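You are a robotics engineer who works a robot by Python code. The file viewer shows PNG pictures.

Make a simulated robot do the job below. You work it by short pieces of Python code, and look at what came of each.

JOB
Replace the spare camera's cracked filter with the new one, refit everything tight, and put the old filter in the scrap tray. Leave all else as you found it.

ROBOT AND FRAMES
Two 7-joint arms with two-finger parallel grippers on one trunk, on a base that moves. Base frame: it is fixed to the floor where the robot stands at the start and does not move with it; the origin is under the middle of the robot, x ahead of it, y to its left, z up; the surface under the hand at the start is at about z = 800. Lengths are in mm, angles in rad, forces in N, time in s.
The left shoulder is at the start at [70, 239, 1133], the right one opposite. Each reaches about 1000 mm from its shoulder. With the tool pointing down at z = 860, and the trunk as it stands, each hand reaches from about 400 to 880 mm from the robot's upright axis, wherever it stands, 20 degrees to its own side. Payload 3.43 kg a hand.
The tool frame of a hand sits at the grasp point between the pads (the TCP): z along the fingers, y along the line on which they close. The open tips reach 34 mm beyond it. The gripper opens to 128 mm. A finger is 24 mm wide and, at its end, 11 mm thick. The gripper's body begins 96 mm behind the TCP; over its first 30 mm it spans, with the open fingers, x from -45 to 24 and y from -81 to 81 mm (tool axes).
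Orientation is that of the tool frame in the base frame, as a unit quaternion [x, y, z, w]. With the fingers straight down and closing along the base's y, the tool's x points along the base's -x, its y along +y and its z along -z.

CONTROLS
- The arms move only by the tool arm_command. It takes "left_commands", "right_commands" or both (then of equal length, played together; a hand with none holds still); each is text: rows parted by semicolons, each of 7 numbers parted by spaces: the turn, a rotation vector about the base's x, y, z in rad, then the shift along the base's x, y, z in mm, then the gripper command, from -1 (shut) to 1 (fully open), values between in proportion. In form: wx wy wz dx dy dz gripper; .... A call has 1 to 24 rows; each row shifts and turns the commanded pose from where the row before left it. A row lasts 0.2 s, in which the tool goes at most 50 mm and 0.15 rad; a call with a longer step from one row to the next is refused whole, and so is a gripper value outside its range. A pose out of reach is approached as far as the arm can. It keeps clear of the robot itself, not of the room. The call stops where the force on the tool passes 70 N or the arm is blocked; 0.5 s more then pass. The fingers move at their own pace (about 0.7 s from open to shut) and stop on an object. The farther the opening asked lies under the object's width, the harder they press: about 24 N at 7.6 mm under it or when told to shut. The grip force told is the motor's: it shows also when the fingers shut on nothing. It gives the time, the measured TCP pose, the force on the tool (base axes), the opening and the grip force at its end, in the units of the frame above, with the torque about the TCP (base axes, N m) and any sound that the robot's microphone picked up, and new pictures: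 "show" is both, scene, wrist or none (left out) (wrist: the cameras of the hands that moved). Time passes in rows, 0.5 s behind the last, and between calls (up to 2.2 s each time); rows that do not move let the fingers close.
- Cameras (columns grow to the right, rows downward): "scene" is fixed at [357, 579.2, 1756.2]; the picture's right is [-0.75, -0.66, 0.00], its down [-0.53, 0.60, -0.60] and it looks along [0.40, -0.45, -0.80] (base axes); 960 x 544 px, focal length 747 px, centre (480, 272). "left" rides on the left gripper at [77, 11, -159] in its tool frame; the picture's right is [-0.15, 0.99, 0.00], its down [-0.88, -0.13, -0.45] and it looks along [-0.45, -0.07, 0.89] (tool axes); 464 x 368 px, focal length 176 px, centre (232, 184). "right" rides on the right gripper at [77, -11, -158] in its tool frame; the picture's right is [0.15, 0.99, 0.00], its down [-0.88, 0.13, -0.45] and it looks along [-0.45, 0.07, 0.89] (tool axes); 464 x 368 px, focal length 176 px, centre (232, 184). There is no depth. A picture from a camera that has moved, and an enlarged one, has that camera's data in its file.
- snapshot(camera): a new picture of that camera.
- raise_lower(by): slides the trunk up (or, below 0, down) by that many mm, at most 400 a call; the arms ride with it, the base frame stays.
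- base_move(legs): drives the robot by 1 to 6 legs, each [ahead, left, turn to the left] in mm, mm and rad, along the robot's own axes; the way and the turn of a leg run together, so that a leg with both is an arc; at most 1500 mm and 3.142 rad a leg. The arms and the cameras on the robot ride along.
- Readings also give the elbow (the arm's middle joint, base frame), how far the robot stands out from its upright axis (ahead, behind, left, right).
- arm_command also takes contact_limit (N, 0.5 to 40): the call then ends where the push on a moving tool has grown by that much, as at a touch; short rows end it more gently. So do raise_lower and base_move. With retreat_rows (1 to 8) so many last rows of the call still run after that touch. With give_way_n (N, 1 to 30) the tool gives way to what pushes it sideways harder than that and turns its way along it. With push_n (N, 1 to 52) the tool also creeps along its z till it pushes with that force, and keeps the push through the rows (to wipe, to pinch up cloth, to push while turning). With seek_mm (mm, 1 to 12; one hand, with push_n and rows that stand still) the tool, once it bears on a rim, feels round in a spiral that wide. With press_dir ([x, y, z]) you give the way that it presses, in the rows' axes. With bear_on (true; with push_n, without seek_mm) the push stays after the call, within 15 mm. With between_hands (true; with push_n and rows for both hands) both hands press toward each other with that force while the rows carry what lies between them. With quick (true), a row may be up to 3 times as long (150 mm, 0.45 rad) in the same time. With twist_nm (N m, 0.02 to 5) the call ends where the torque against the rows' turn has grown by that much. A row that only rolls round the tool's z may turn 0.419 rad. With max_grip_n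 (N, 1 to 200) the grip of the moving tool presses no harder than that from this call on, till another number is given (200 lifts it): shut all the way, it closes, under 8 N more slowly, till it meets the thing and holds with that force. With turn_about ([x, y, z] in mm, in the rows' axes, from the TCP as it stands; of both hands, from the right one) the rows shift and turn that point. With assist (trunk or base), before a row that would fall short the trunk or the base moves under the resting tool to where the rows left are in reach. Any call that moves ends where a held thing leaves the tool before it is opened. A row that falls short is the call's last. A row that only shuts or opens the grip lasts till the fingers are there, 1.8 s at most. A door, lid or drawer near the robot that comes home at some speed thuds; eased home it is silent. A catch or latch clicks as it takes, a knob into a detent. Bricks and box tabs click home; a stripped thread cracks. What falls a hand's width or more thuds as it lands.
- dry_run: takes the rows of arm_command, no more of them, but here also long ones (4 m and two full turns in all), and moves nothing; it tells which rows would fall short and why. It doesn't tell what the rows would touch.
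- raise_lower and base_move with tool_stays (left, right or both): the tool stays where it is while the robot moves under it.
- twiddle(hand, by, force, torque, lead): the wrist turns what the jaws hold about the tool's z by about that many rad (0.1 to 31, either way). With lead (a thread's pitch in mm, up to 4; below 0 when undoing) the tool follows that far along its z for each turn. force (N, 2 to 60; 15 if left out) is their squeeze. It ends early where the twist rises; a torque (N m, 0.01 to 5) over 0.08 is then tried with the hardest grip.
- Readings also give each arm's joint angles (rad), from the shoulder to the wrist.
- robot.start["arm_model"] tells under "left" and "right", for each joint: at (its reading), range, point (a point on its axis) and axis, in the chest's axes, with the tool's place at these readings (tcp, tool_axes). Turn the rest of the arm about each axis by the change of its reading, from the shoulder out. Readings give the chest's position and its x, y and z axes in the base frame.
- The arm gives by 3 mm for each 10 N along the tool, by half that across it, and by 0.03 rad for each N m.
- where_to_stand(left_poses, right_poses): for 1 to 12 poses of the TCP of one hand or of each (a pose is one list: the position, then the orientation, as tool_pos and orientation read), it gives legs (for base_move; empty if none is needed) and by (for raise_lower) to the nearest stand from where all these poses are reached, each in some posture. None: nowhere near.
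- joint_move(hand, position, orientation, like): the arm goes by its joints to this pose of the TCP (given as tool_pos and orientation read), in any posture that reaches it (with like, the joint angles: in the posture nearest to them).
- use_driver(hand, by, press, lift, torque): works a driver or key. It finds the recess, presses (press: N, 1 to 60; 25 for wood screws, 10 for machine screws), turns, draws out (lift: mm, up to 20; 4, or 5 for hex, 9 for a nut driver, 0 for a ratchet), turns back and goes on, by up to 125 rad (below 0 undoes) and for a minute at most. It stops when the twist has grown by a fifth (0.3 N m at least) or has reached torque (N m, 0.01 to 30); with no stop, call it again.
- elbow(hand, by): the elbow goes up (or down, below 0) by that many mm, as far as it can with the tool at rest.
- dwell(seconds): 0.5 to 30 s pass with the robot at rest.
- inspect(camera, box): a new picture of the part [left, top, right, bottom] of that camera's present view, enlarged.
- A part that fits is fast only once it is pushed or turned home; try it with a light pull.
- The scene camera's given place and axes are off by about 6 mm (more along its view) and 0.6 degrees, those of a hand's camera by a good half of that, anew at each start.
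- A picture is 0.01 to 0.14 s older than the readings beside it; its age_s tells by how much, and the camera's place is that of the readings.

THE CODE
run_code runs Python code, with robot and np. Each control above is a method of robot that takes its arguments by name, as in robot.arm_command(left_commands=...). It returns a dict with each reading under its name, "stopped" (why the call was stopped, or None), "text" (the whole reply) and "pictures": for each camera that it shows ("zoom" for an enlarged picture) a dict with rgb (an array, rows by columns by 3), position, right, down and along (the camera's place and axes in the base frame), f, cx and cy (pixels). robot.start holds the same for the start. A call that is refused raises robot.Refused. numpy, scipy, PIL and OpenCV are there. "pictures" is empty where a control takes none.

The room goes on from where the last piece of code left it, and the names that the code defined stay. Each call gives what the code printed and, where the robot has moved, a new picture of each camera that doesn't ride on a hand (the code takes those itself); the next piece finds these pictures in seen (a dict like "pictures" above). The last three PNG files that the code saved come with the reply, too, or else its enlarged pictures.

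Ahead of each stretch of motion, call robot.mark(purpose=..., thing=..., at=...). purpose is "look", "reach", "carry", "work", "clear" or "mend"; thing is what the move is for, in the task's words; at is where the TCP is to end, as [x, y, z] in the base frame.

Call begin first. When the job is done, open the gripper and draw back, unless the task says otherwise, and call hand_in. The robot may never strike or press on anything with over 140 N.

Request:
begin()

```text
The code runs in /workdir/runs/start0.
time: 0.0
left_tool_pos: [583.3, 333.9, 1164.7]
left_orientation: [0.0, 1.0, -0.001, 0.0]
left_contact_force: [0.2, 0.4, 0.0]
left_torque: [0.01, -0.04, 0.01]
left_finger_gap: 128.1
left_gripper_force: 0.1
left_joint angles: [1.941, 0.843, -1.388, 1.602, -1.288, 2.011, -2.295]
left_elbow: [357.4, 540.1, 1253.2]
right_tool_pos: [511.3, -104.1, 1122.8]
right_orientation: [0.0, 1.0, 0.0, 0.0]
right_contact_force: [-0.8, -0.1, -0.1]
right_torque: [-0.01, -0.01, 0.01]
right_finger_gap: 127.9
right_gripper_force: 0.0
right_joint angles: [2.026, 0.525, -1.539, 1.876, -1.117, 1.693, -1.754]
right_elbow: [415.5, -424.3, 1306.1]
trunk travel left (down, up): [-613.0, 327.0]
robot x, y, heading: [0.4, 3.2, 0.0]
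stands out: [642.0, 299.0, 618.0, 491.0]
chest position: [5.4, 0.4, 1133.1]
chest axes: [[1.0, 0.0, -0.0041], [0.0, 1.0, -0.0007], [0.0041, 0.0007, 1.0]]
at 0 s; pictures: scene
```

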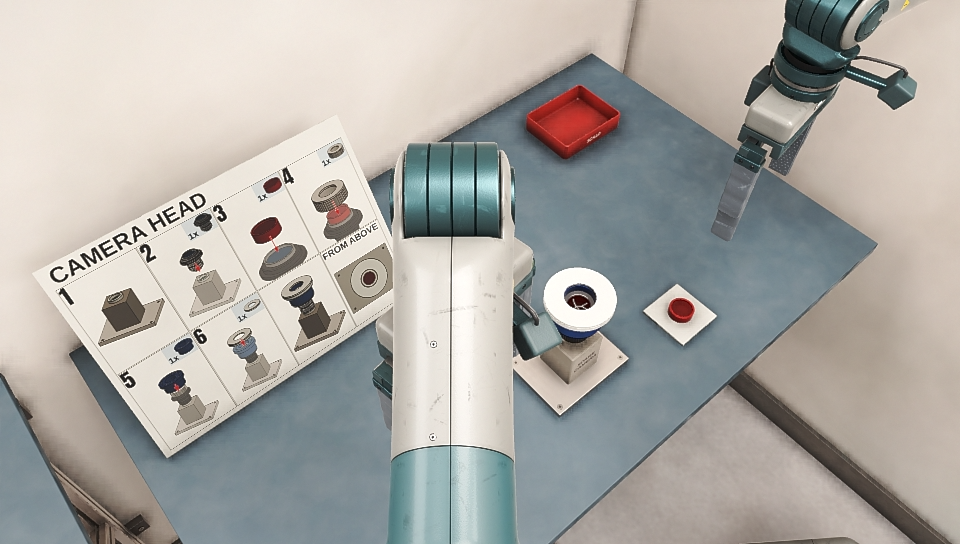

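```python
from PIL import Image
import json
def save(p,name):
    Image.fromarray(np.asarray(p['rgb']).astype('uint8')).save(name)
def insp(cam,box,name):
    r=robot.inspect(camera=cam,box=box)
    p=list(r['pictures'].values())[0]
    save(p,name)
    return p
p=insp('scene',[20,100,420,470],'a.png'); print(p['rgb'].shape,{k:v for k,v in p.items() if k!='rgb'})
p=insp('scene',[500,240,730,420],'b.png')
r=robot.snapshot(camera='left'); save(r['pictures']['left'],'c.png')
print(robot.start.keys())
print(robot.start['arm_model'])
```

```text
(544, 960, 3) {'position': array([ 357. ,  579.2, 1756.2]), 'right': array([-0.7509, -0.6604,  0.    ]), 'down': array([-0.5267,  0.599 , -0.6031]), 'along': array([ 0.3983, -0.4529, -0.7976]), 'f': 1098.8, 'cx': 705.7, 'cy': 252.9, 'age_s': 0.063}
dict_keys(['stopped', 'text', 'time', 'left_tool_pos', 'left_orientation', 'left_contact_force', 'left_torque', 'left_finger_gap', 'left_gripper_force', 'left_joint angles', 'left_elbow', 'right_tool_pos', 'right_orientation', 'right_contact_force', 'right_torque', 'right_finger_gap', 'right_gripper_force', 'right_joint angles', 'right_elbow', 'trunk travel left (down, up)', 'robot x, y, heading', 'stands out', 'chest position', 'chest axes', 'pictures', 'arm_model'])
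{'left': {'at': [1.9415, 0.84317, -1.38701, 1.60169, -1.28788, 2.01132, -2.29476], 'range': [[-1.15192, 2.96706], [-0.40143, 2.56563], [-2.56563, 2.56563], [0.03491, 2.51327], [-2.86234, 2.86234], [-2.00713, 2.00713], [-3.00197, 3.00197]], 'point': [[65.3, 162.4, 0.8], [65.3, 238.6, 0.8], [144.9, 334.5, 32.2], [350.6, 537.1, 119.7], [435.7, 487.8, 174.4], [572.3, 332.9, 273.0], [572.7, 332.9, 218.0]], 'axis': [[0.0, -1.0, -0.0007], [-0.366, -0.0007, 0.9306], [-0.619, -0.7466, -0.244], [0.4869, -0.1209, -0.865], [-0.5968, 0.677, -0.4306], [0.7483, 0.6633, 0.0058], [-0.0074, -0.0003, 1.0]], 'slides': [False, False, False, False, False, False, False], 'tcp': [574.1, 332.9, 37.0], 'tool_axes': [[-1.0, -0.0013, -0.0074], [-0.0013, 1.0, 0.0003], [0.0074, 0.0003, -1.0]]}, 'right': {'at': [2.0272, 0.52465, -1.53938, 1.87693, -1.11631, 1.69262, -1.75388], 'range': [[-1.15192, 2.96706], [-0.40143, 2.56563], [-2.56563, 2.56563], [0.03491, 2.51327], [-2.86234, 2.86234], [-2.00713, 2.00713], [-3.00197, 3.00197]], 'point': [[65.3, -164.1, 0.5], [65.3, -240.3, 0.5], [165.0, -304.7, 49.8], [411.7, -426.7, 173.3], [459.6, -328.7, 201.0], [500.9, -105.4, 229.3], [501.3, -105.4, 174.3]], 'axis': [[0.0, -1.0, -0.0007], [0.4443, 0.0007, -0.8959], [0.7754, -0.5012, 0.3842], [-0.4582, -0.0278, 0.8884], [0.1807, 0.9757, 0.1237], [-0.9831, 0.1829, -0.0071], [0.0074, 0.0009, -1.0]], 'slides': [False, False, False, False, False, False, False], 'tcp': [502.7, -105.2, -6.7], 'tool_axes': [[-1.0, 0.0009, -0.0074], [0.0009, 1.0, 0.0009], [0.0074, 0.0009, -1.0]]}}
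at 0 s; pictures: a.png, b.png, c.png
```

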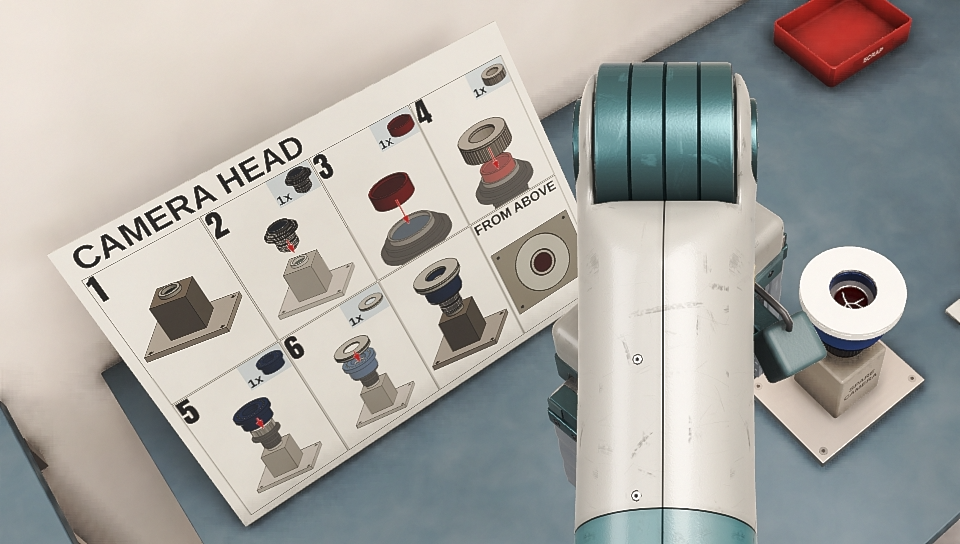

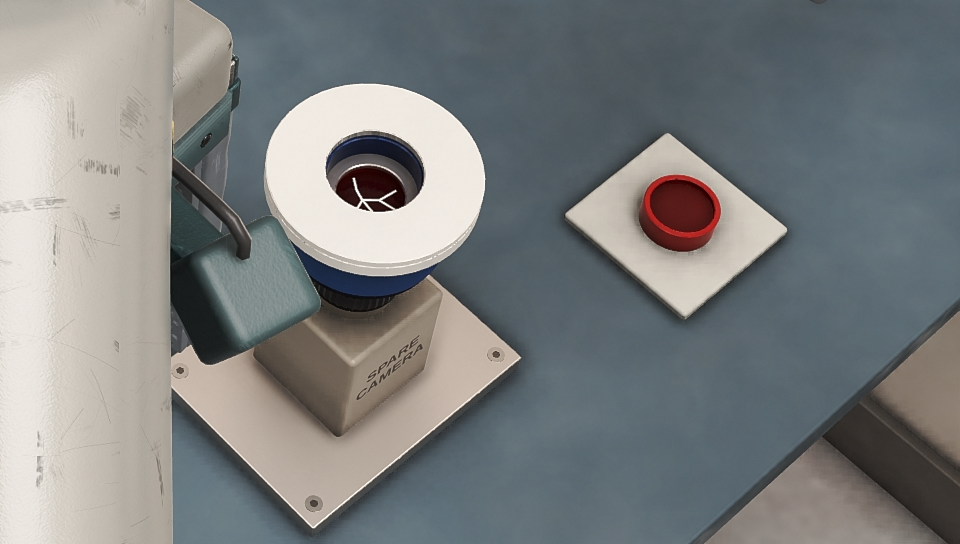

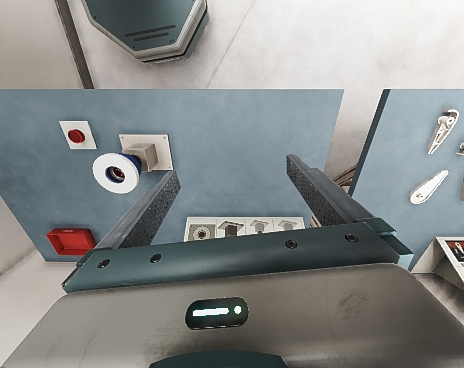

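```python
p=insp('scene',[140,200,290,330],'a.png')
p=insp('scene',[220,130,390,290],'b.png')
p=insp('scene',[130,290,320,445],'c.png')
```

```text
at 0 s; pictures: a.png, b.png, c.png
```

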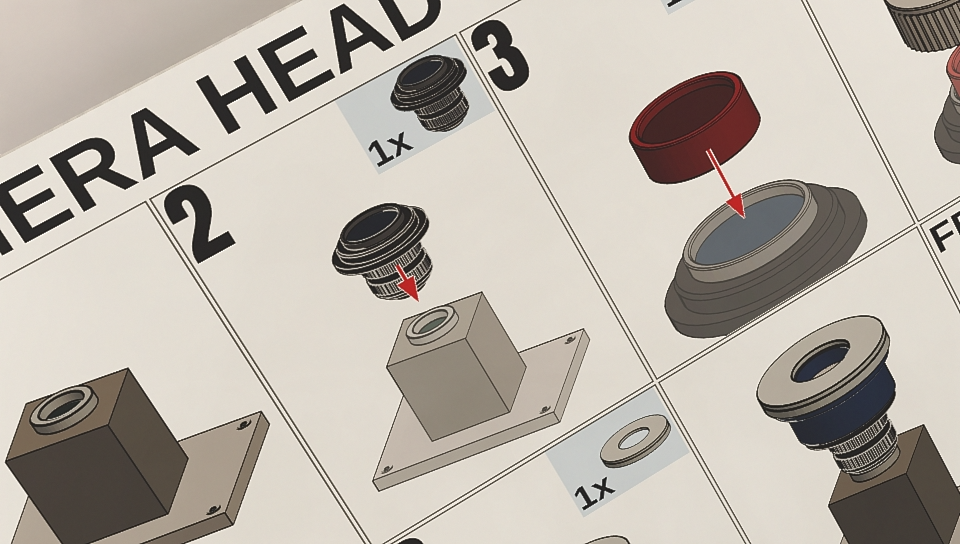

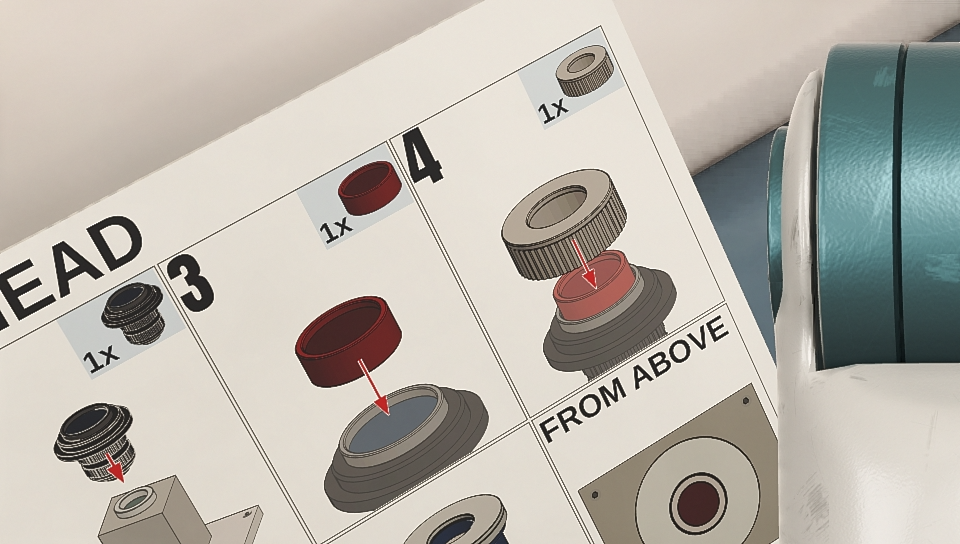

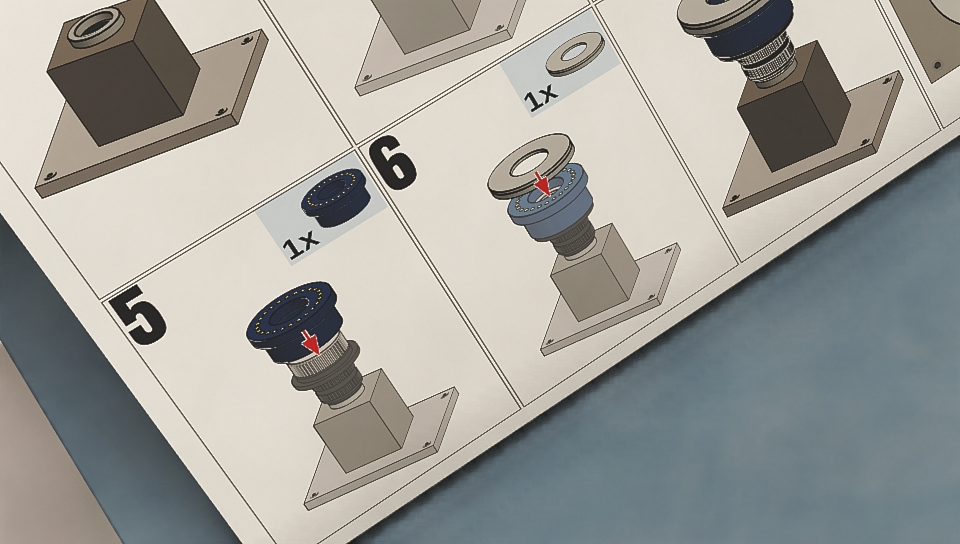

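```python
p=insp('scene',[150,360,215,410],'a.png')
p=insp('scene',[212,315,282,375],'b.png')
p=insp('scene',[295,170,375,245],'c.png')
```

```text
at 0 s; pictures: a.png, b.png, c.png
```

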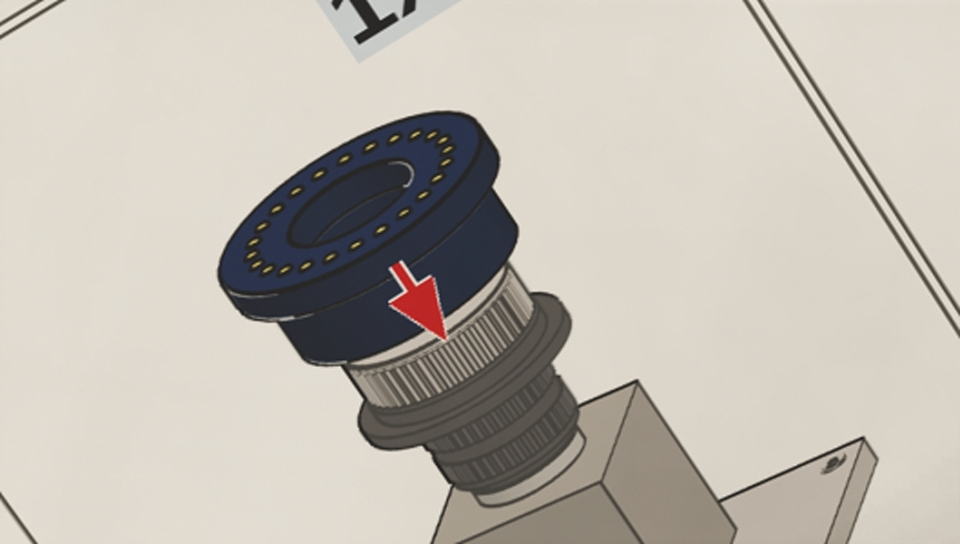

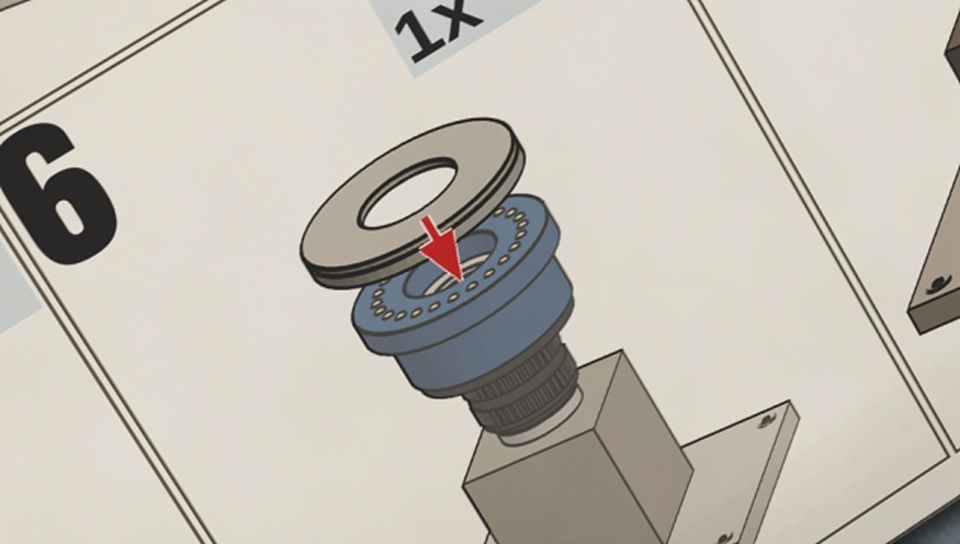

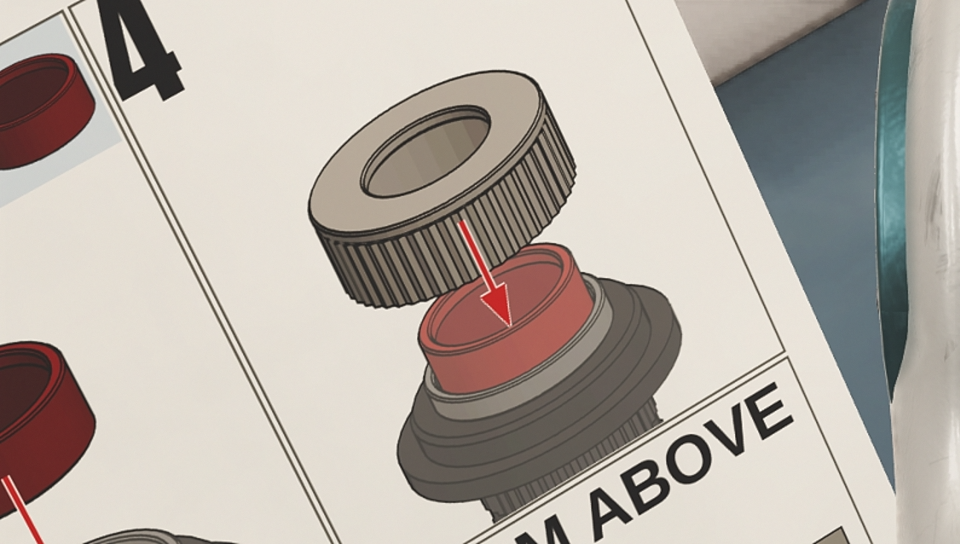

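```python
r=robot.snapshot(camera='right'); PR0=r['pictures']['right']; Image.fromarray(PR0['rgb']).resize((928,736),Image.LANCZOS).save('a.png')
print({k:v for k,v in PR0.items() if k!='rgb'})
PL0=insp('left',[45,105,185,205],'b.png')
print({k:v for k,v in PL0.items() if k!='rgb'},PL0['rgb'].shape)
PS0=insp('scene',[520,255,640,385],'c.png')
print({k:v for k,v in PS0.items() if k!='rgb'})
```

```text
{'position': array([ 435.6, -115. , 1278.9]), 'right': array([-1.467e-01,  9.891e-01, -9.000e-04]), 'down': array([0.8812, 0.131 , 0.4541]), 'along': array([ 0.4493,  0.0658, -0.8909]), 'f': 176.4, 'cx': 232.0, 'cy': 184.0, 'age_s': 0.021}
{'position': array([ 507.3,  347.2, 1324.4]), 'right': array([ 0.145 ,  0.9894, -0.0021]), 'down': array([ 0.8809, -0.1281,  0.4558]), 'along': array([ 0.4507, -0.0679, -0.8901]), 'f': 584.6, 'cx': 619.8, 'cy': 280.1, 'age_s': 0.028} (368, 464, 3)
{'position': array([ 357. ,  579.2, 1756.2]), 'right': array([-0.7509, -0.6604,  0.    ]), 'down': array([-0.5267,  0.599 , -0.6031]), 'along': array([ 0.3983, -0.4529, -0.7976]), 'f': 3127.2, 'cx': 61.5, 'cy': 71.1, 'age_s': 0.063}
at 0 s; pictures: a.png, b.png, c.png
```

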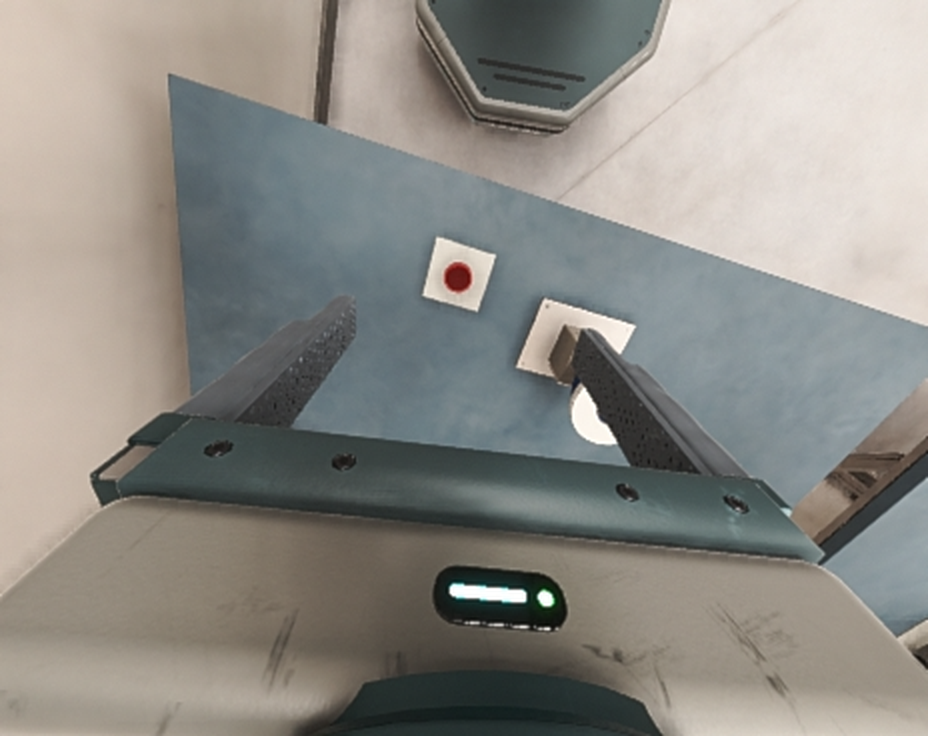

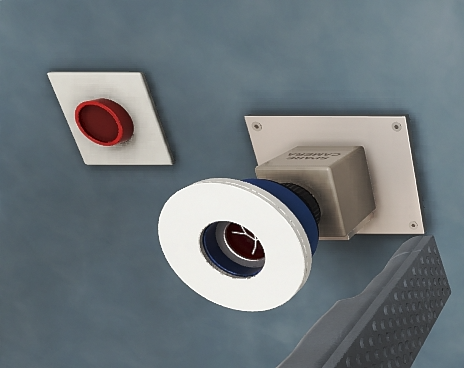

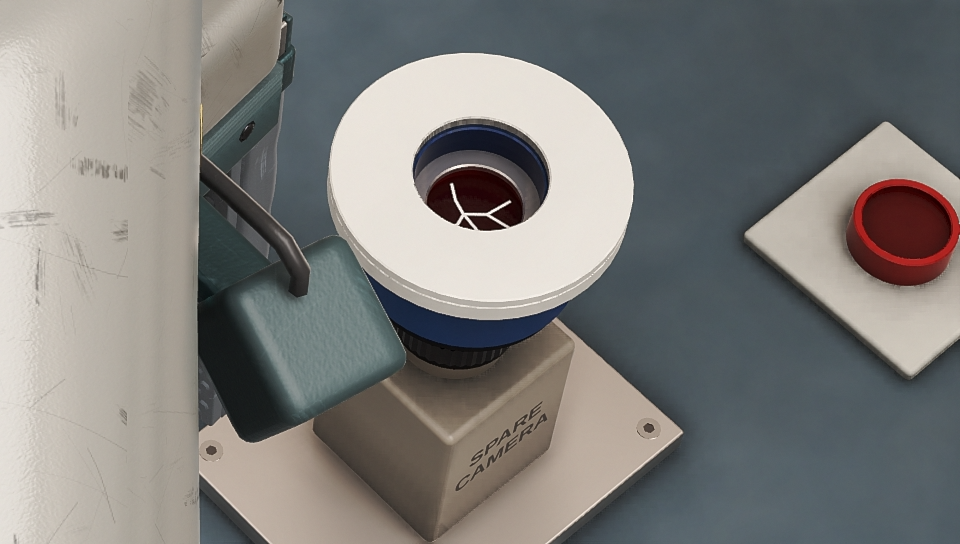

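```python
def ray(p,u,v):
    d=np.array(p['along'])+(u-p['cx'])/p['f']*np.array(p['right'])+(v-p['cy'])/p['f']*np.array(p['down'])
    return np.array(p['position'],float),d/np.linalg.norm(d)
def onz(p,u,v,z):
    o,d=ray(p,u,v); return o+d*(z-o[2])/d[2]
def proj(p,X):
    X=np.atleast_2d(X)-np.array(p['position'])
    z=X@np.array(p['along'])
    return np.c_[p['cx']+p['f']*(X@np.array(p['right']))/z,p['cy']+p['f']*(X@np.array(p['down']))/z]
def tri(*obs):
    A=np.zeros((3,3));b=np.zeros(3);rs=[]
    for p,u,v in obs:
        o,d=ray(p,u,v);M=np.eye(3)-np.outer(d,d);A+=M;b+=M@o;rs.append((o,M))
    X=np.linalg.solve(A,b)
    return X.round(1),[round(float(np.linalg.norm(M@(X-o))),1) for o,M in rs]
def big(p,name,s=2):
    im=Image.fromarray(p['rgb']); im.resize((im.width*s,im.height*s),Image.LANCZOS).save(name)
np.set_printoptions(suppress=True,precision=3,linewidth=150)
PR1=insp('right',[200,110,330,230],'a.png'); big(PR1,'a.png')
big(PL0,'b.png')
PS1=insp('scene',[500,250,730,420],'c.png')
```

```text
at 0 s; pictures: a.png, b.png, c.png
```

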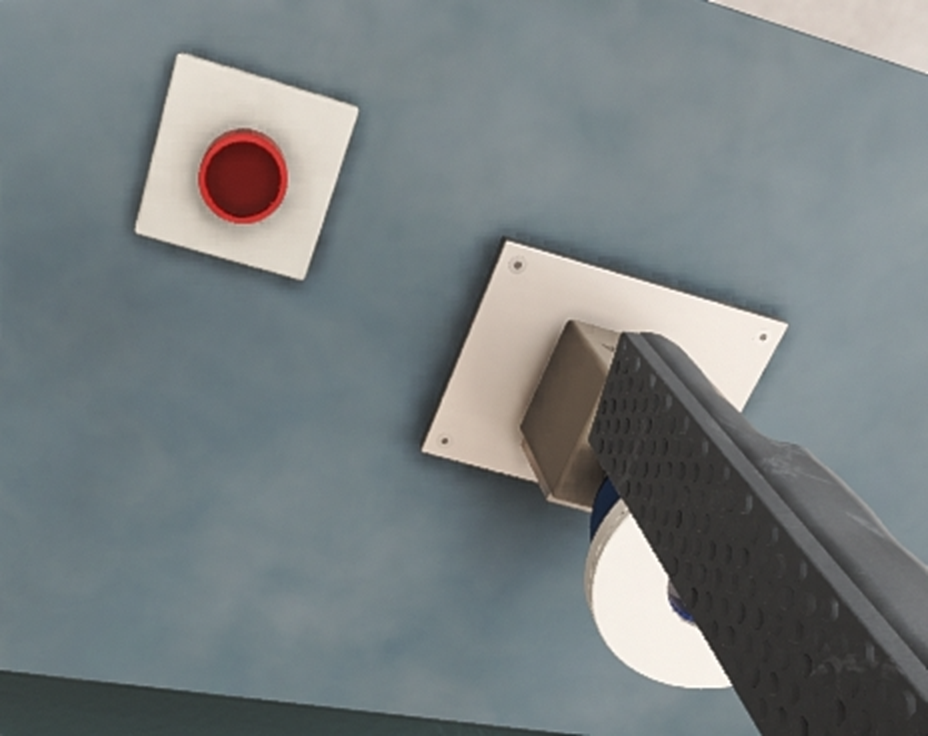

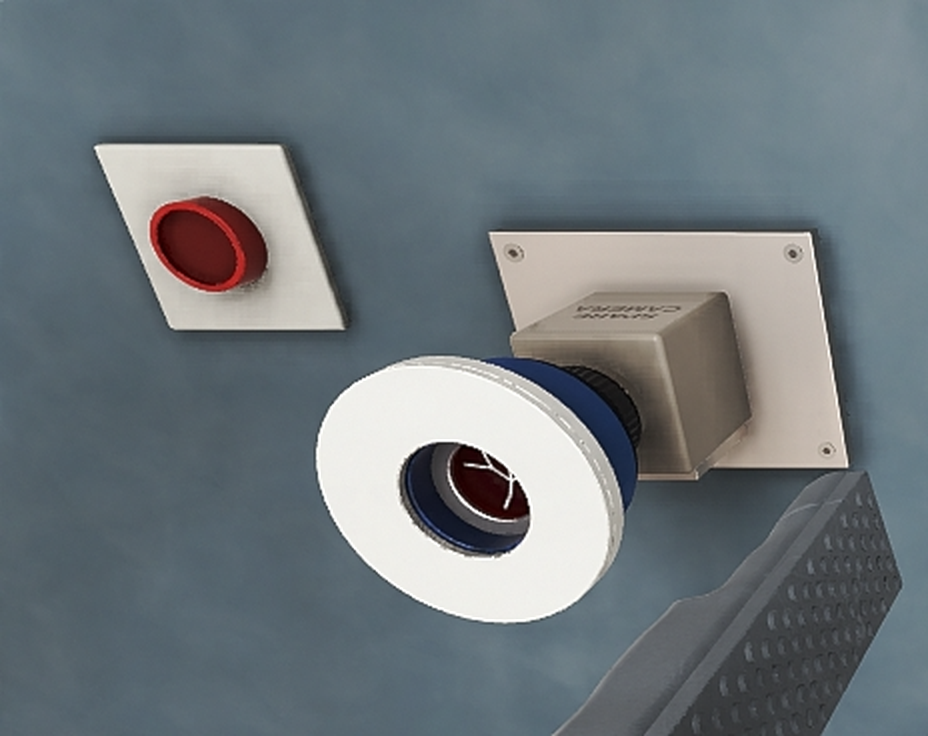

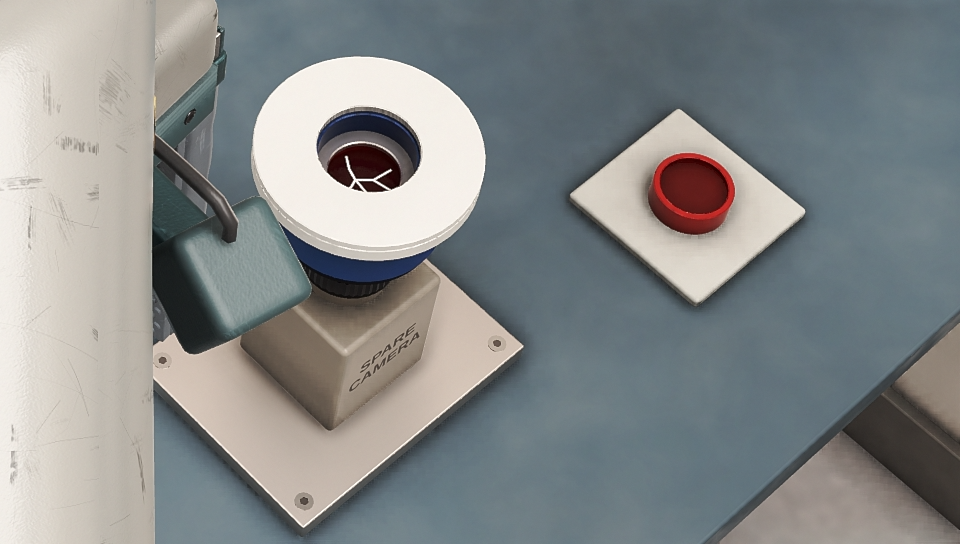

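```python
F={'s_nr':[(PS1,497,343.5),(PL0,513/2,252/2),(PR1,517.5/2,265/2)],
's_nl':[(PS1,304,501),(PL0,793/2,253/2),(PR1,763/2,337/2)],
's_fl':[(PS1,163,360),(PL0,827/2,450/2)],
'p_nr':[(PS1,805,211),(PL0,95/2,146/2),(PR1,178/2,53/2)],
'p_nl':[(PS1,697,303),(PL0,283/2,144/2),(PR1,358/2,107/2)],
'p_fl':[(PS1,570,195),(PL0,345/2,329/2),(PR1,303/2,280/2)],
'p_fr':[(PS1,679,109),(PL0,171/2,328/2),(PR1,135/2,232/2)],
'filt':[(PS1,694,184),(PL0,195/2,246/2),(PR1,243/2,179/2)],
'diff':[(PS1,369,149),(PL0,466/2,498/2)]}
for k,v in F.items():
    print(k,tri(*v), tri(*v[1:]) if len(v)>2 else '')
P0=robot.start['pictures']['scene']
for uv in [(592,54),(877,243),(556,540),(70,355),(180,543)]: print(uv,onz(P0,*uv,800))
for uv in [(527,116),(580,86),(621,116),(567,147)]: print(uv,onz(P0,*uv,825))
for uv in [(168,458),(378,320)]: print(uv,onz(P0,*uv,800))
```

```text
s_nr (array([569.5,  19.5, 807.6]), [4.5, 5.1, 7.0]) (array([567.2,  18.2, 810.5]), [5.6, 5.6])
s_nl (array([587.1, 140.8, 807.4]), [4.7, 5.9, 7.7]) (array([584.5, 138.8, 810.7]), [6.2, 6.2])
s_fl (array([747.7,  39.6, 616.2]), [0.0, 0.0]) 
p_nr (array([ 502.4, -141.5,  802.5]), [4.1, 4.4, 6.4]) (array([ 500.7, -142.3,  804.7]), [5.0, 5.0])
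p_nl (array([513.3, -63.4, 801.2]), [4.2, 4.2, 6.8]) (array([511.4, -64.3, 803.1]), [5.2, 5.2])
p_fl (array([592. , -74.4, 802.5]), [4.0, 4.9, 6.7]) (array([589.8, -75.1, 805. ]), [5.4, 5.4])
p_fr (array([ 580.4, -152.5,  803. ]), [3.8, 4.4, 6.3]) (array([ 578.3, -152.9,  805.2]), [5.0, 5.0])
filt (array([ 546.8, -107.9,  818.2]), [4.5, 4.1, 6.6]) (array([ 544.5, -108.7,  820.3]), [5.0, 5.0])
diff (array([ 608.6,  111.2, 1023.2]), [0.3, 0.3]) 
(592, 54) [1032.864 -538.425  800.   ]
(877, 243) [ 381.488 -442.193  800.   ]
(556, 540) [482.477 291.321 800.   ]
(70, 355) [1188.438  552.604  800.   ]
(180, 543) [835.655 606.894 800.   ]
(527, 116) [ 996.13  -279.599  825.   ]
(580, 86) [ 973.847 -413.653  825.   ]
(621, 116) [ 865.187 -394.76   825.   ]
(567, 147) [ 890.258 -262.795  825.   ]
(168, 458) [942.912 550.856 800.   ]
(378, 320) [890.885 208.437 800.   ]
at 0 s; pictures: none, as the robot has not moved
```

```python
import cv2
from scipy.optimize import least_squares
for nm,p,pts in [('S',PS1,[(497,343.5),(304,501),(163,360)]),('L',PL0,[(513/2,126),(793/2,126.5),(827/2,225)]),('R',PR1,[(517.5/2,132.5),(763/2,168.5),(444.5/2,220.5)])]:
    Q=[onz(p,*q,808) for q in pts]; print(nm,np.array(Q))
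    c=(Q[0]+Q[2])/2 if nm!='R' else (Q[1]+Q[2])/2
    print(' centre',c)
    if nm=='S': cS=c
    if nm=='L': cL=c
    if nm=='R': cR=c
for nm,p,c,uv in [('S',PS1,cS,(369,149)),('L',PL0,cL,(233,249))]:
    o,d=ray(p,*uv); t=((c-o)[:2]@d[:2])/(d[:2]@d[:2]); print(nm,o+t*d)
p=insp('scene',[270,268,350,352],'a.png')
PS2=insp('scene',[535,260,625,355],'b.png')
PL2=insp('left',[85,140,160,200],'c.png'); big(PL2,'c.png')
```

```text
S [[572.761  22.752 808.   ]
 [590.418 144.19  808.   ]
 [681.991 130.366 808.   ]]
 centre [627.376  76.559 808.   ]
L [[573.01   15.029 808.   ]
 [591.16  136.269 808.   ]
 [682.608 122.889 808.   ]]
 centre [627.809  68.959 808.   ]
R [[562.165  19.379 808.   ]
 [578.904 140.44  808.   ]
 [653.115   6.597 808.   ]]
 centre [616.009  73.518 808.   ]
S [626.988  76.351 968.553]
L [627.124  68.664 969.106]
at 0 s; pictures: a.png, b.png, c.png
```

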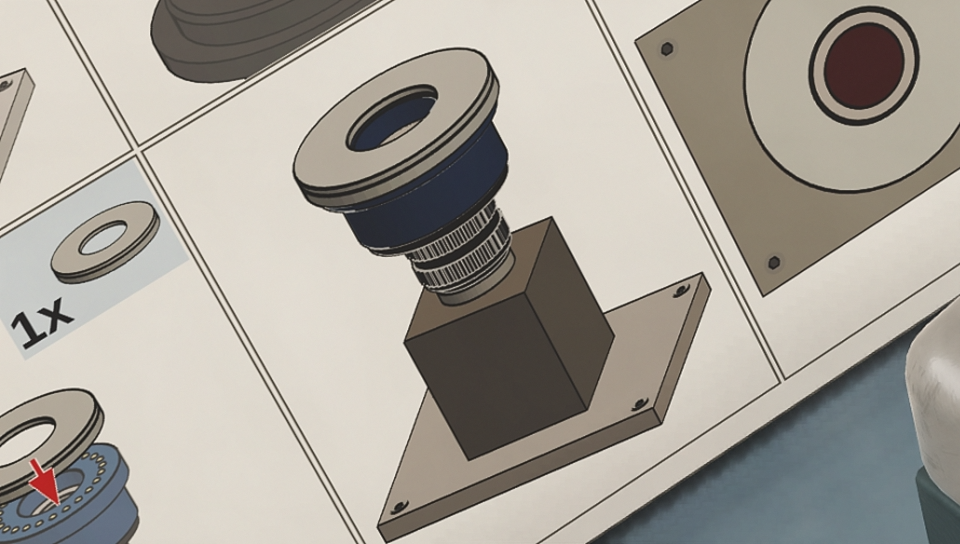

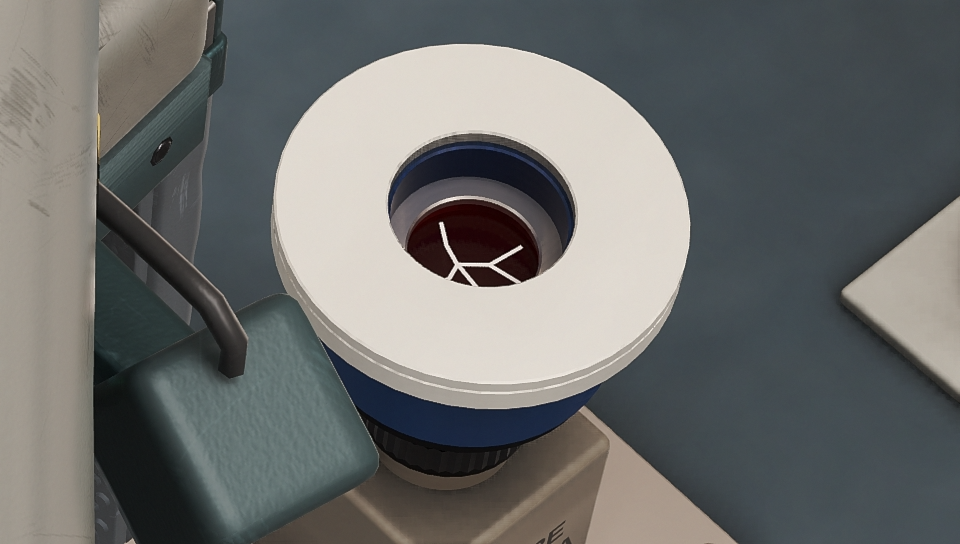

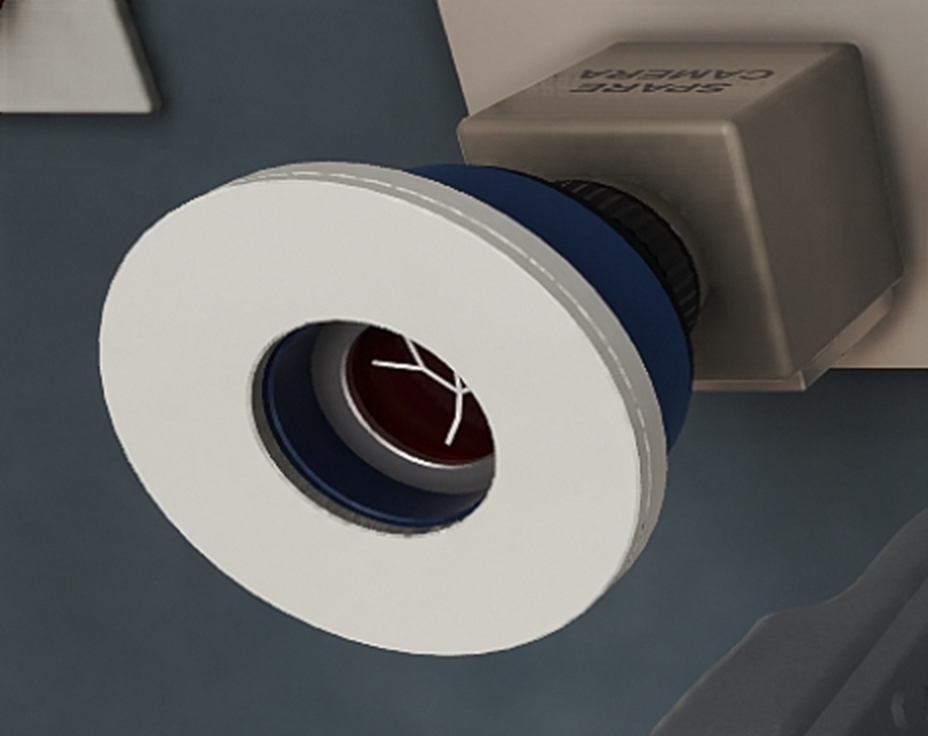

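```python
def circ(c,r,z,n=180):
    a=np.linspace(0,2*np.pi,n); return np.c_[c[0]+r*np.cos(a),c[1]+r*np.sin(a),np.full(n,z)]
def fit_rz(p,c,pts,z0=950,r=None):
    def f(x):
        return [np.linalg.norm(onz(p,u,v,x[0])[:2]-c[:2])-(x[1] if r is None else r) for u,v in pts]
    s=least_squares(f,[z0,30]); return s.x.round(1),np.round(s.fun,1)
def overlay(p,circs,name,s=1):
    im=np.array(Image.fromarray(p['rgb']).resize((p['rgb'].shape[1]*s,p['rgb'].shape[0]*s),Image.LANCZOS))
    cols=[(0,255,0),(255,0,255),(255,255,0),(0,255,255),(255,120,0),(255,255,255)]
    for i,(c,r,z) in enumerate(circs):
        uv=proj(p,circ(c,r,z,120))*s
        for u,v in uv: cv2.circle(im,(int(round(u)),int(round(v))),1,cols[i%6],-1)
    Image.fromarray(im).save(name)
print('top',fit_rz(PS2,cS,[(470,44),(690,222),(490,383),(275,200)]))
print('hole',fit_rz(PS2,cS,[(480,131),(577,213),(485,287),(388,203)]))
print('skirt bottom',fit_rz(PS2,cS,[(490,408)],r=45.5))
print('blue bottom',fit_rz(PS2,cS,[(470,447),(580,408),(362,411)],z0=930))
print('ring hole',fit_rz(PS2,cS,[(470,196),(541,255),(405,243)],z0=950))
print('blue hole bottom',fit_rz(PS2,cS,[(470,177),(565,245),(391,222)],z0=950))
for nm,p,pts in [('R',PR1,[(199/2,179/2),(287/2,179/2),(243/2,134/2),(243/2,223/2)])]:
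    print([onz(p,*q,818) for q in pts])
overlay(PS2,[(cS,45,969),(cS,45.5,960),(cS,34,929),(cS,20,969)],'a.png')
```

```text
top (array([968.8,  46.6]), array([-0. ,  0.4,  0.1, -0.5]))
hole (array([969.1,  21.4]), array([ 0.1,  0.3,  0.2, -0.7]))
skirt bottom (array([956.8,  30. ]), array([0.]))
blue bottom (array([925.7,  36.1]), array([ 0.,  0., -0.]))
ring hole (array([951.9,  15.5]), array([-0. ,  0.2, -0.1]))
blue hole bottom (array([952.8,  20.3]), array([-0.1,  0.9, -0.8]))
[array([ 542.761, -126.32 ,  818.   ]), array([537.288, -89.466, 818.   ]), array([ 521.62 , -110.473,  818.   ]), array([ 558.701, -105.273,  818.   ])]
at 0 s; pictures: a.png
```

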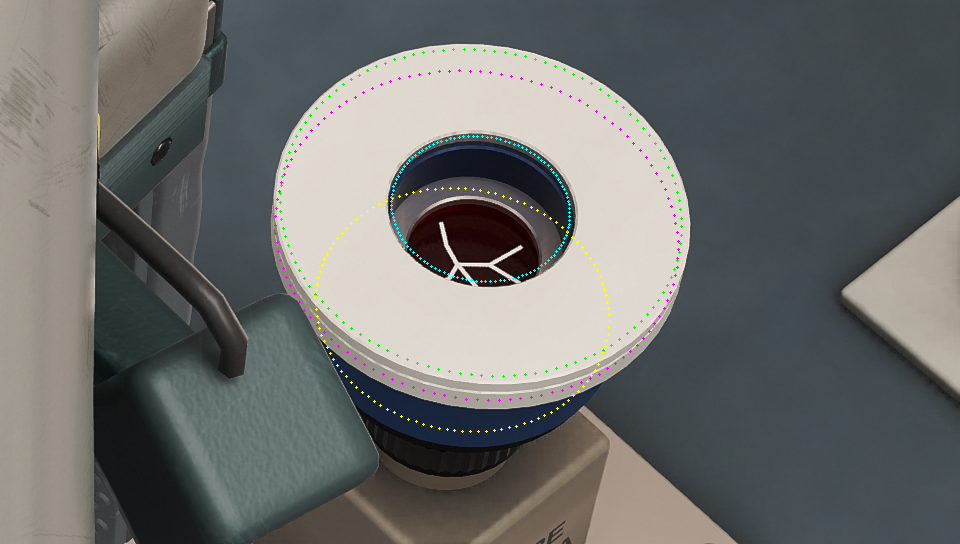

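```python
TA=insp('right',[140,135,200,190],'a.png'); big(TA,'a.png')
TB=insp('right',[270,150,330,205],'b.png'); big(TB,'b.png')
from scipy.spatial.transform import Rotation as Rot
S=robot.start
print(S['right_tool_pos'],S['right_orientation'])
Rt=Rot.from_quat(S['right_orientation']).as_matrix(); t=np.array(S['right_tool_pos'])
for p,y in [(TA,-64),(TB,64)]:
    print(proj(p,[t+Rt@np.array([x,y,34]) for x in (12,-12)])*2, {k:v for k,v in p.items() if k!='rgb'})
print(robot.dry_run(right_commands="0 0 0 111 177 -70 1; 0 0 0 0 0 -90 1")['text'])
for tilt in (0.3,0.4,0.5):
    print(tilt,robot.dry_run(right_commands=f"0 {-tilt} 0 {915-34*np.sin(tilt)-511} {-325+104} -220 1; 0 0 0 0 0 -60 1")['text'])
```

```text
[511.3, -104.1, 1122.8] [0.0, 1.0, 0.0, 0.0]
[[544.835 204.95 ]
 [543.683 471.824]] {'position': array([ 435.6, -115. , 1278.9]), 'right': array([-0.147,  0.989, -0.001]), 'down': array([0.881, 0.131, 0.454]), 'along': array([ 0.449,  0.066, -0.891]), 'f': 1180.2, 'cx': 646.8, 'cy': 327.9, 'age_s': 0.021}
[[309.084 217.923]
 [232.091 463.491]] {'position': array([ 435.6, -115. , 1278.9]), 'right': array([-0.147,  0.989, -0.001]), 'down': array([0.881, 0.131, 0.454]), 'along': array([ 0.449,  0.066, -0.891]), 'f': 1180.2, 'cx': -223.0, 'cy': 227.5, 'age_s': 0.021}
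every row is in reach
0.3 right hand would fall short: row 1, 2 (row 1: joint 7 at its end (1 is at the shoulder); short by 10.0 mm and 0.0 rad; no clear posture reaches the last pose from here; it does with the base 100.0 mm ahead and 0.0 to the left; it does with the tool turned by [0.0, -0.524, 0.0] rad about the base axes; with assist the robot looks for a place from which the rows are in reach)
0.4 every row is in reach
0.5 every row is in reach
at 0 s; pictures: scene, a.png, b.png
```

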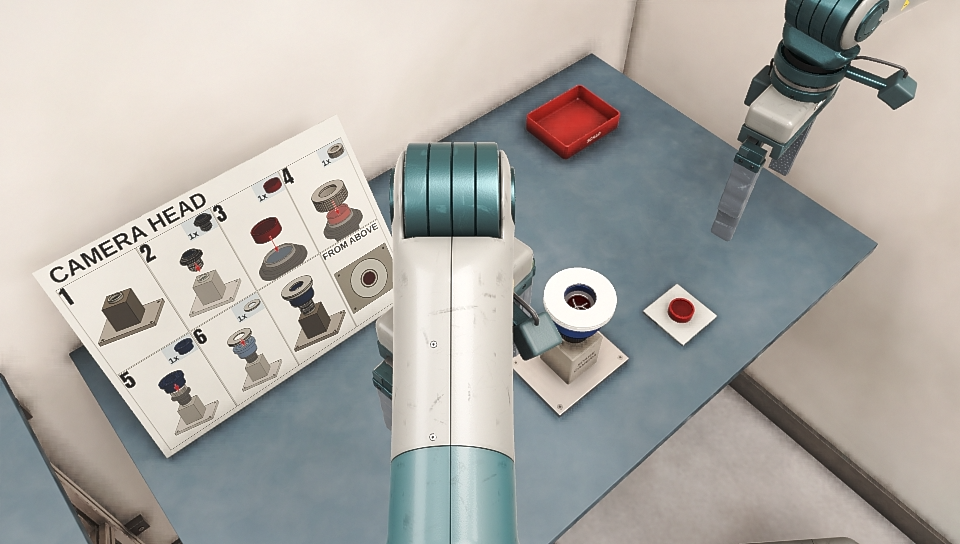

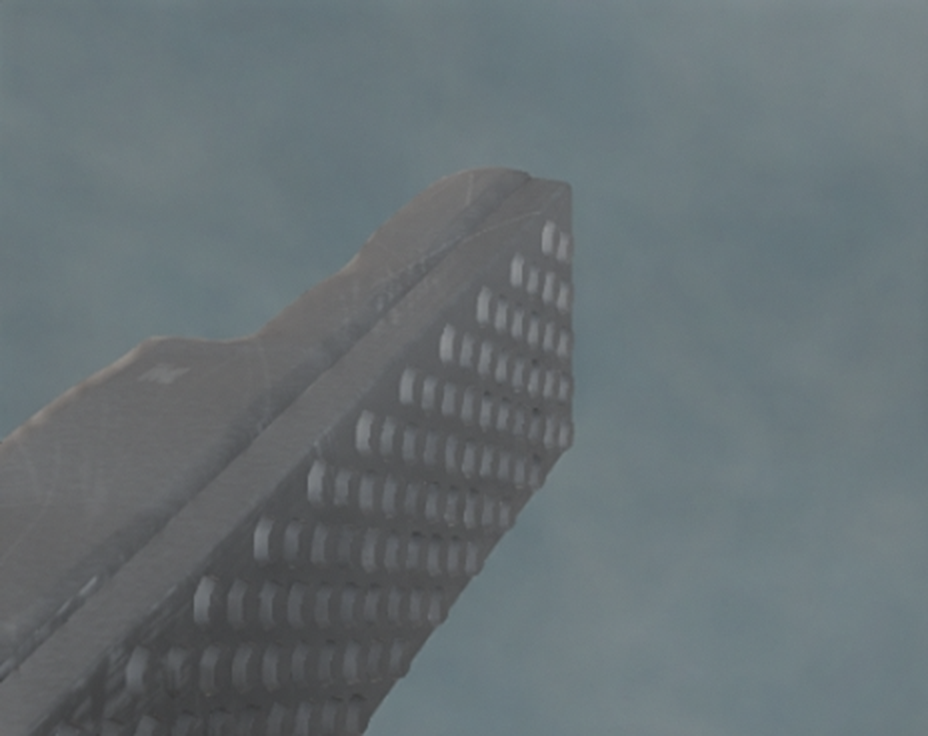

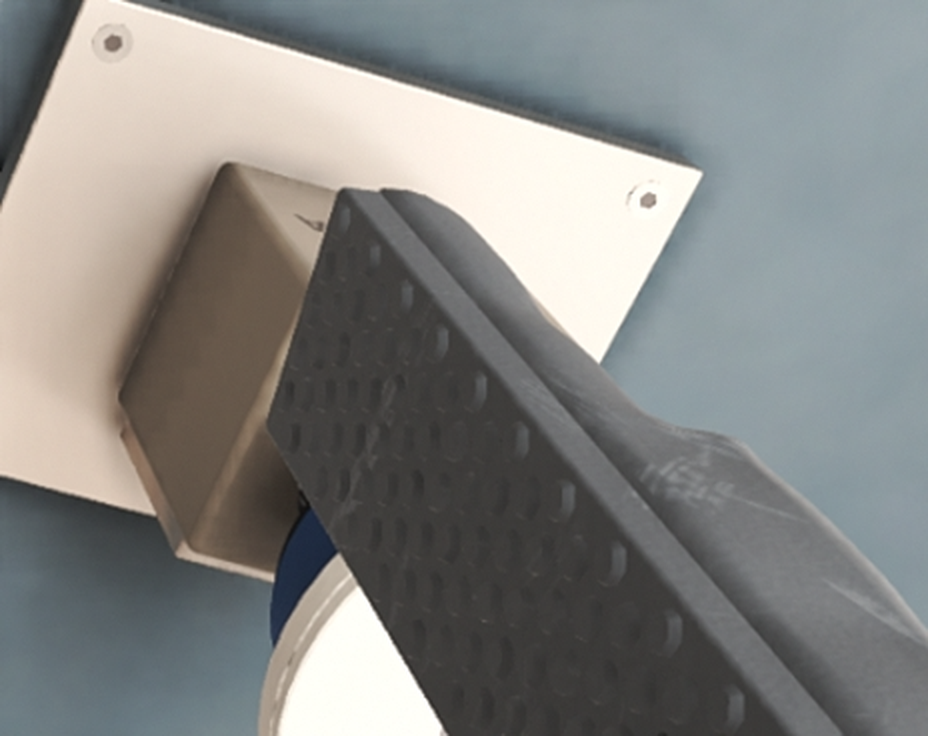

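```python
last=robot.start
DOWN=Rot.from_quat([0,1,0,0])
def pos(): return np.array(last['right_tool_pos'],float)
def rot(): return Rot.from_quat(last['right_orientation'])
def g(mm): return float(np.clip(mm/64-1,-1,1))
def rep(r):
    print('t',r['time'],'pos',r['right_tool_pos'],'rot',(Rot.from_quat(r['right_orientation'])*DOWN.inv()).as_rotvec().round(4),'F',r['right_contact_force'],'T',r['right_torque'],'gap',r['right_finger_gap'],'gf',r['right_gripper_force'],'stop',r['stopped'])
    known=('time','left_','right_','trunk travel','robot x','stands out','chest')
    ex=[l for l in r['text'].split('\n') if not l.startswith(known) or ('mean' in l and not l.startswith('left_'))]
    if ex: print('   ',' | '.join(ex))
def send(rows,**kw):
    global last
    txt='; '.join(' '.join(f'{x:.5f}' for x in r) for r in rows)
    last=robot.arm_command(right_commands=txt,**kw); rep(last); return last
def path_rows(pts,R1=None,g0=1,g1=None,step=40,n=None,start=None,R0=None,ease=True):
    # smooth path through waypoints (corner-cut), eased
    P=[pos() if start is None else np.array(start,float)]+[np.array(p,float) for p in pts]
    if len(P)>2:
        Q=[P[0]]
        for i in range(1,len(P)-1):
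            a,b,c=P[i-1],P[i],P[i+1]; la=np.linalg.norm(a-b); lc=np.linalg.norm(c-b)
            ra=min(40,la*0.45); rc=min(40,lc*0.45)
            p0=b+(a-b)/la*ra; p2=b+(c-b)/lc*rc
            for s in np.linspace(0,1,10): Q.append((1-s)**2*p0+2*s*(1-s)*b+s*s*p2)
        Q.append(P[-1]); P=Q
    P=np.array(P); L=np.r_[0,np.cumsum(np.linalg.norm(np.diff(P,axis=0),axis=1))]
    w=np.zeros(3) if R1 is None else (R1*(rot() if R0 is None else R0).inv()).as_rotvec()
    if n is None: n=int(min(24,max(2,np.ceil(1.3*max(L[-1]/step,np.linalg.norm(w)/0.13)))))
    u=np.linspace(0,1,n+1); s=(0.5*u+0.5*(3*u*u-2*u**3)) if ease else u
    X=np.c_[[np.interp(s*L[-1],L,P[:,k]) for k in range(3)]].T
    g1=g0 if g1 is None else g1
    return [list(w*(s[i+1]-s[i]))+list(X[i+1]-X[i])+[g0 if i<n*0.4 else g1] for i in range(n)]
def shot(cam,box=None,name=None,s=2):
    r=robot.inspect(camera=cam,box=[int(round(b)) for b in box]) if box is not None else robot.snapshot(camera=cam)
    p=dict(list(r['pictures'].values())[0]); p['tcp']=pos(); p['q']=np.array(last['right_orientation']); p['cam']=cam
    if name: big(p,name,1 if cam=='scene' else s)
    return p
for p in (PR0,PR1,TA,TB): p['tcp']=pos(); p['q']=np.array(last['right_orientation']); p['cam']='right'
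robot.mark(purpose='reach',thing="the spare camera's white diffuser",at=[620,71,1085])
send(path_rows([[620,71,1085]],DOWN))
print(last['text'])
A1=shot('right',None,'a.png')
uv=proj(A1,[[620,71,900]])[0]; print(uv)
A2=shot('right',[140,60,310,230],'b.png')
```

```text
t 3.0 pos [619.3, 70.7, 1084.5] rot [ 0.     0.002 -0.002] F [0.1, -0.2, 0.3] T [-0.02, -0.02, 0.0] gap 127.9 gf 0.1 stop None
    right joints allow a turn about the tool's z of: [5.411, -1.047]
time: 3.0
left_tool_pos: [583.1, 333.8, 1164.4]
left_orientation: [0.0, 1.0, -0.001, -0.001]
left_contact_force: [0.6, 0.0, 0.2]
left_torque: [0.0, 0.02, -0.03]
left_finger_gap: 128.1
left_gripper_force: 0.1
left_joint angles: [1.943, 0.841, -1.386, 1.604, -1.286, 2.012, -2.292]
left_elbow: [357.4, 540.1, 1253.2]
right_tool_pos: [619.3, 70.7, 1084.5]
right_orientation: [0.001, 1.0, 0.0, -0.001]
right_contact_force: [0.1, -0.2, 0.3]
right_torque: [-0.02, -0.02, 0.0]
right_finger_gap: 127.9
right_gripper_force: 0.1
right_joint angles: [1.918, 0.066, -1.588, 1.285, -1.241, 1.672, -1.908]
right_elbow: [473.7, -235.1, 1278.6]
right joints allow a turn about the tool's z of: [5.411, -1.047]
trunk travel left (down, up): [-613.0, 327.0]
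robot x, y, heading: [0.4, 3.2, 0.0]
stands out: [669.0, 299.0, 619.0, 308.0]
chest position: [4.1, 1.8, 1133.9]
chest axes: [[1.0, 0.0, -0.0045], [0.0, 1.0, -0.0016], [0.0045, 0.0016, 1.0]]
[232.285 139.889]
at 3 s; pictures: scene, a.png, b.png
```

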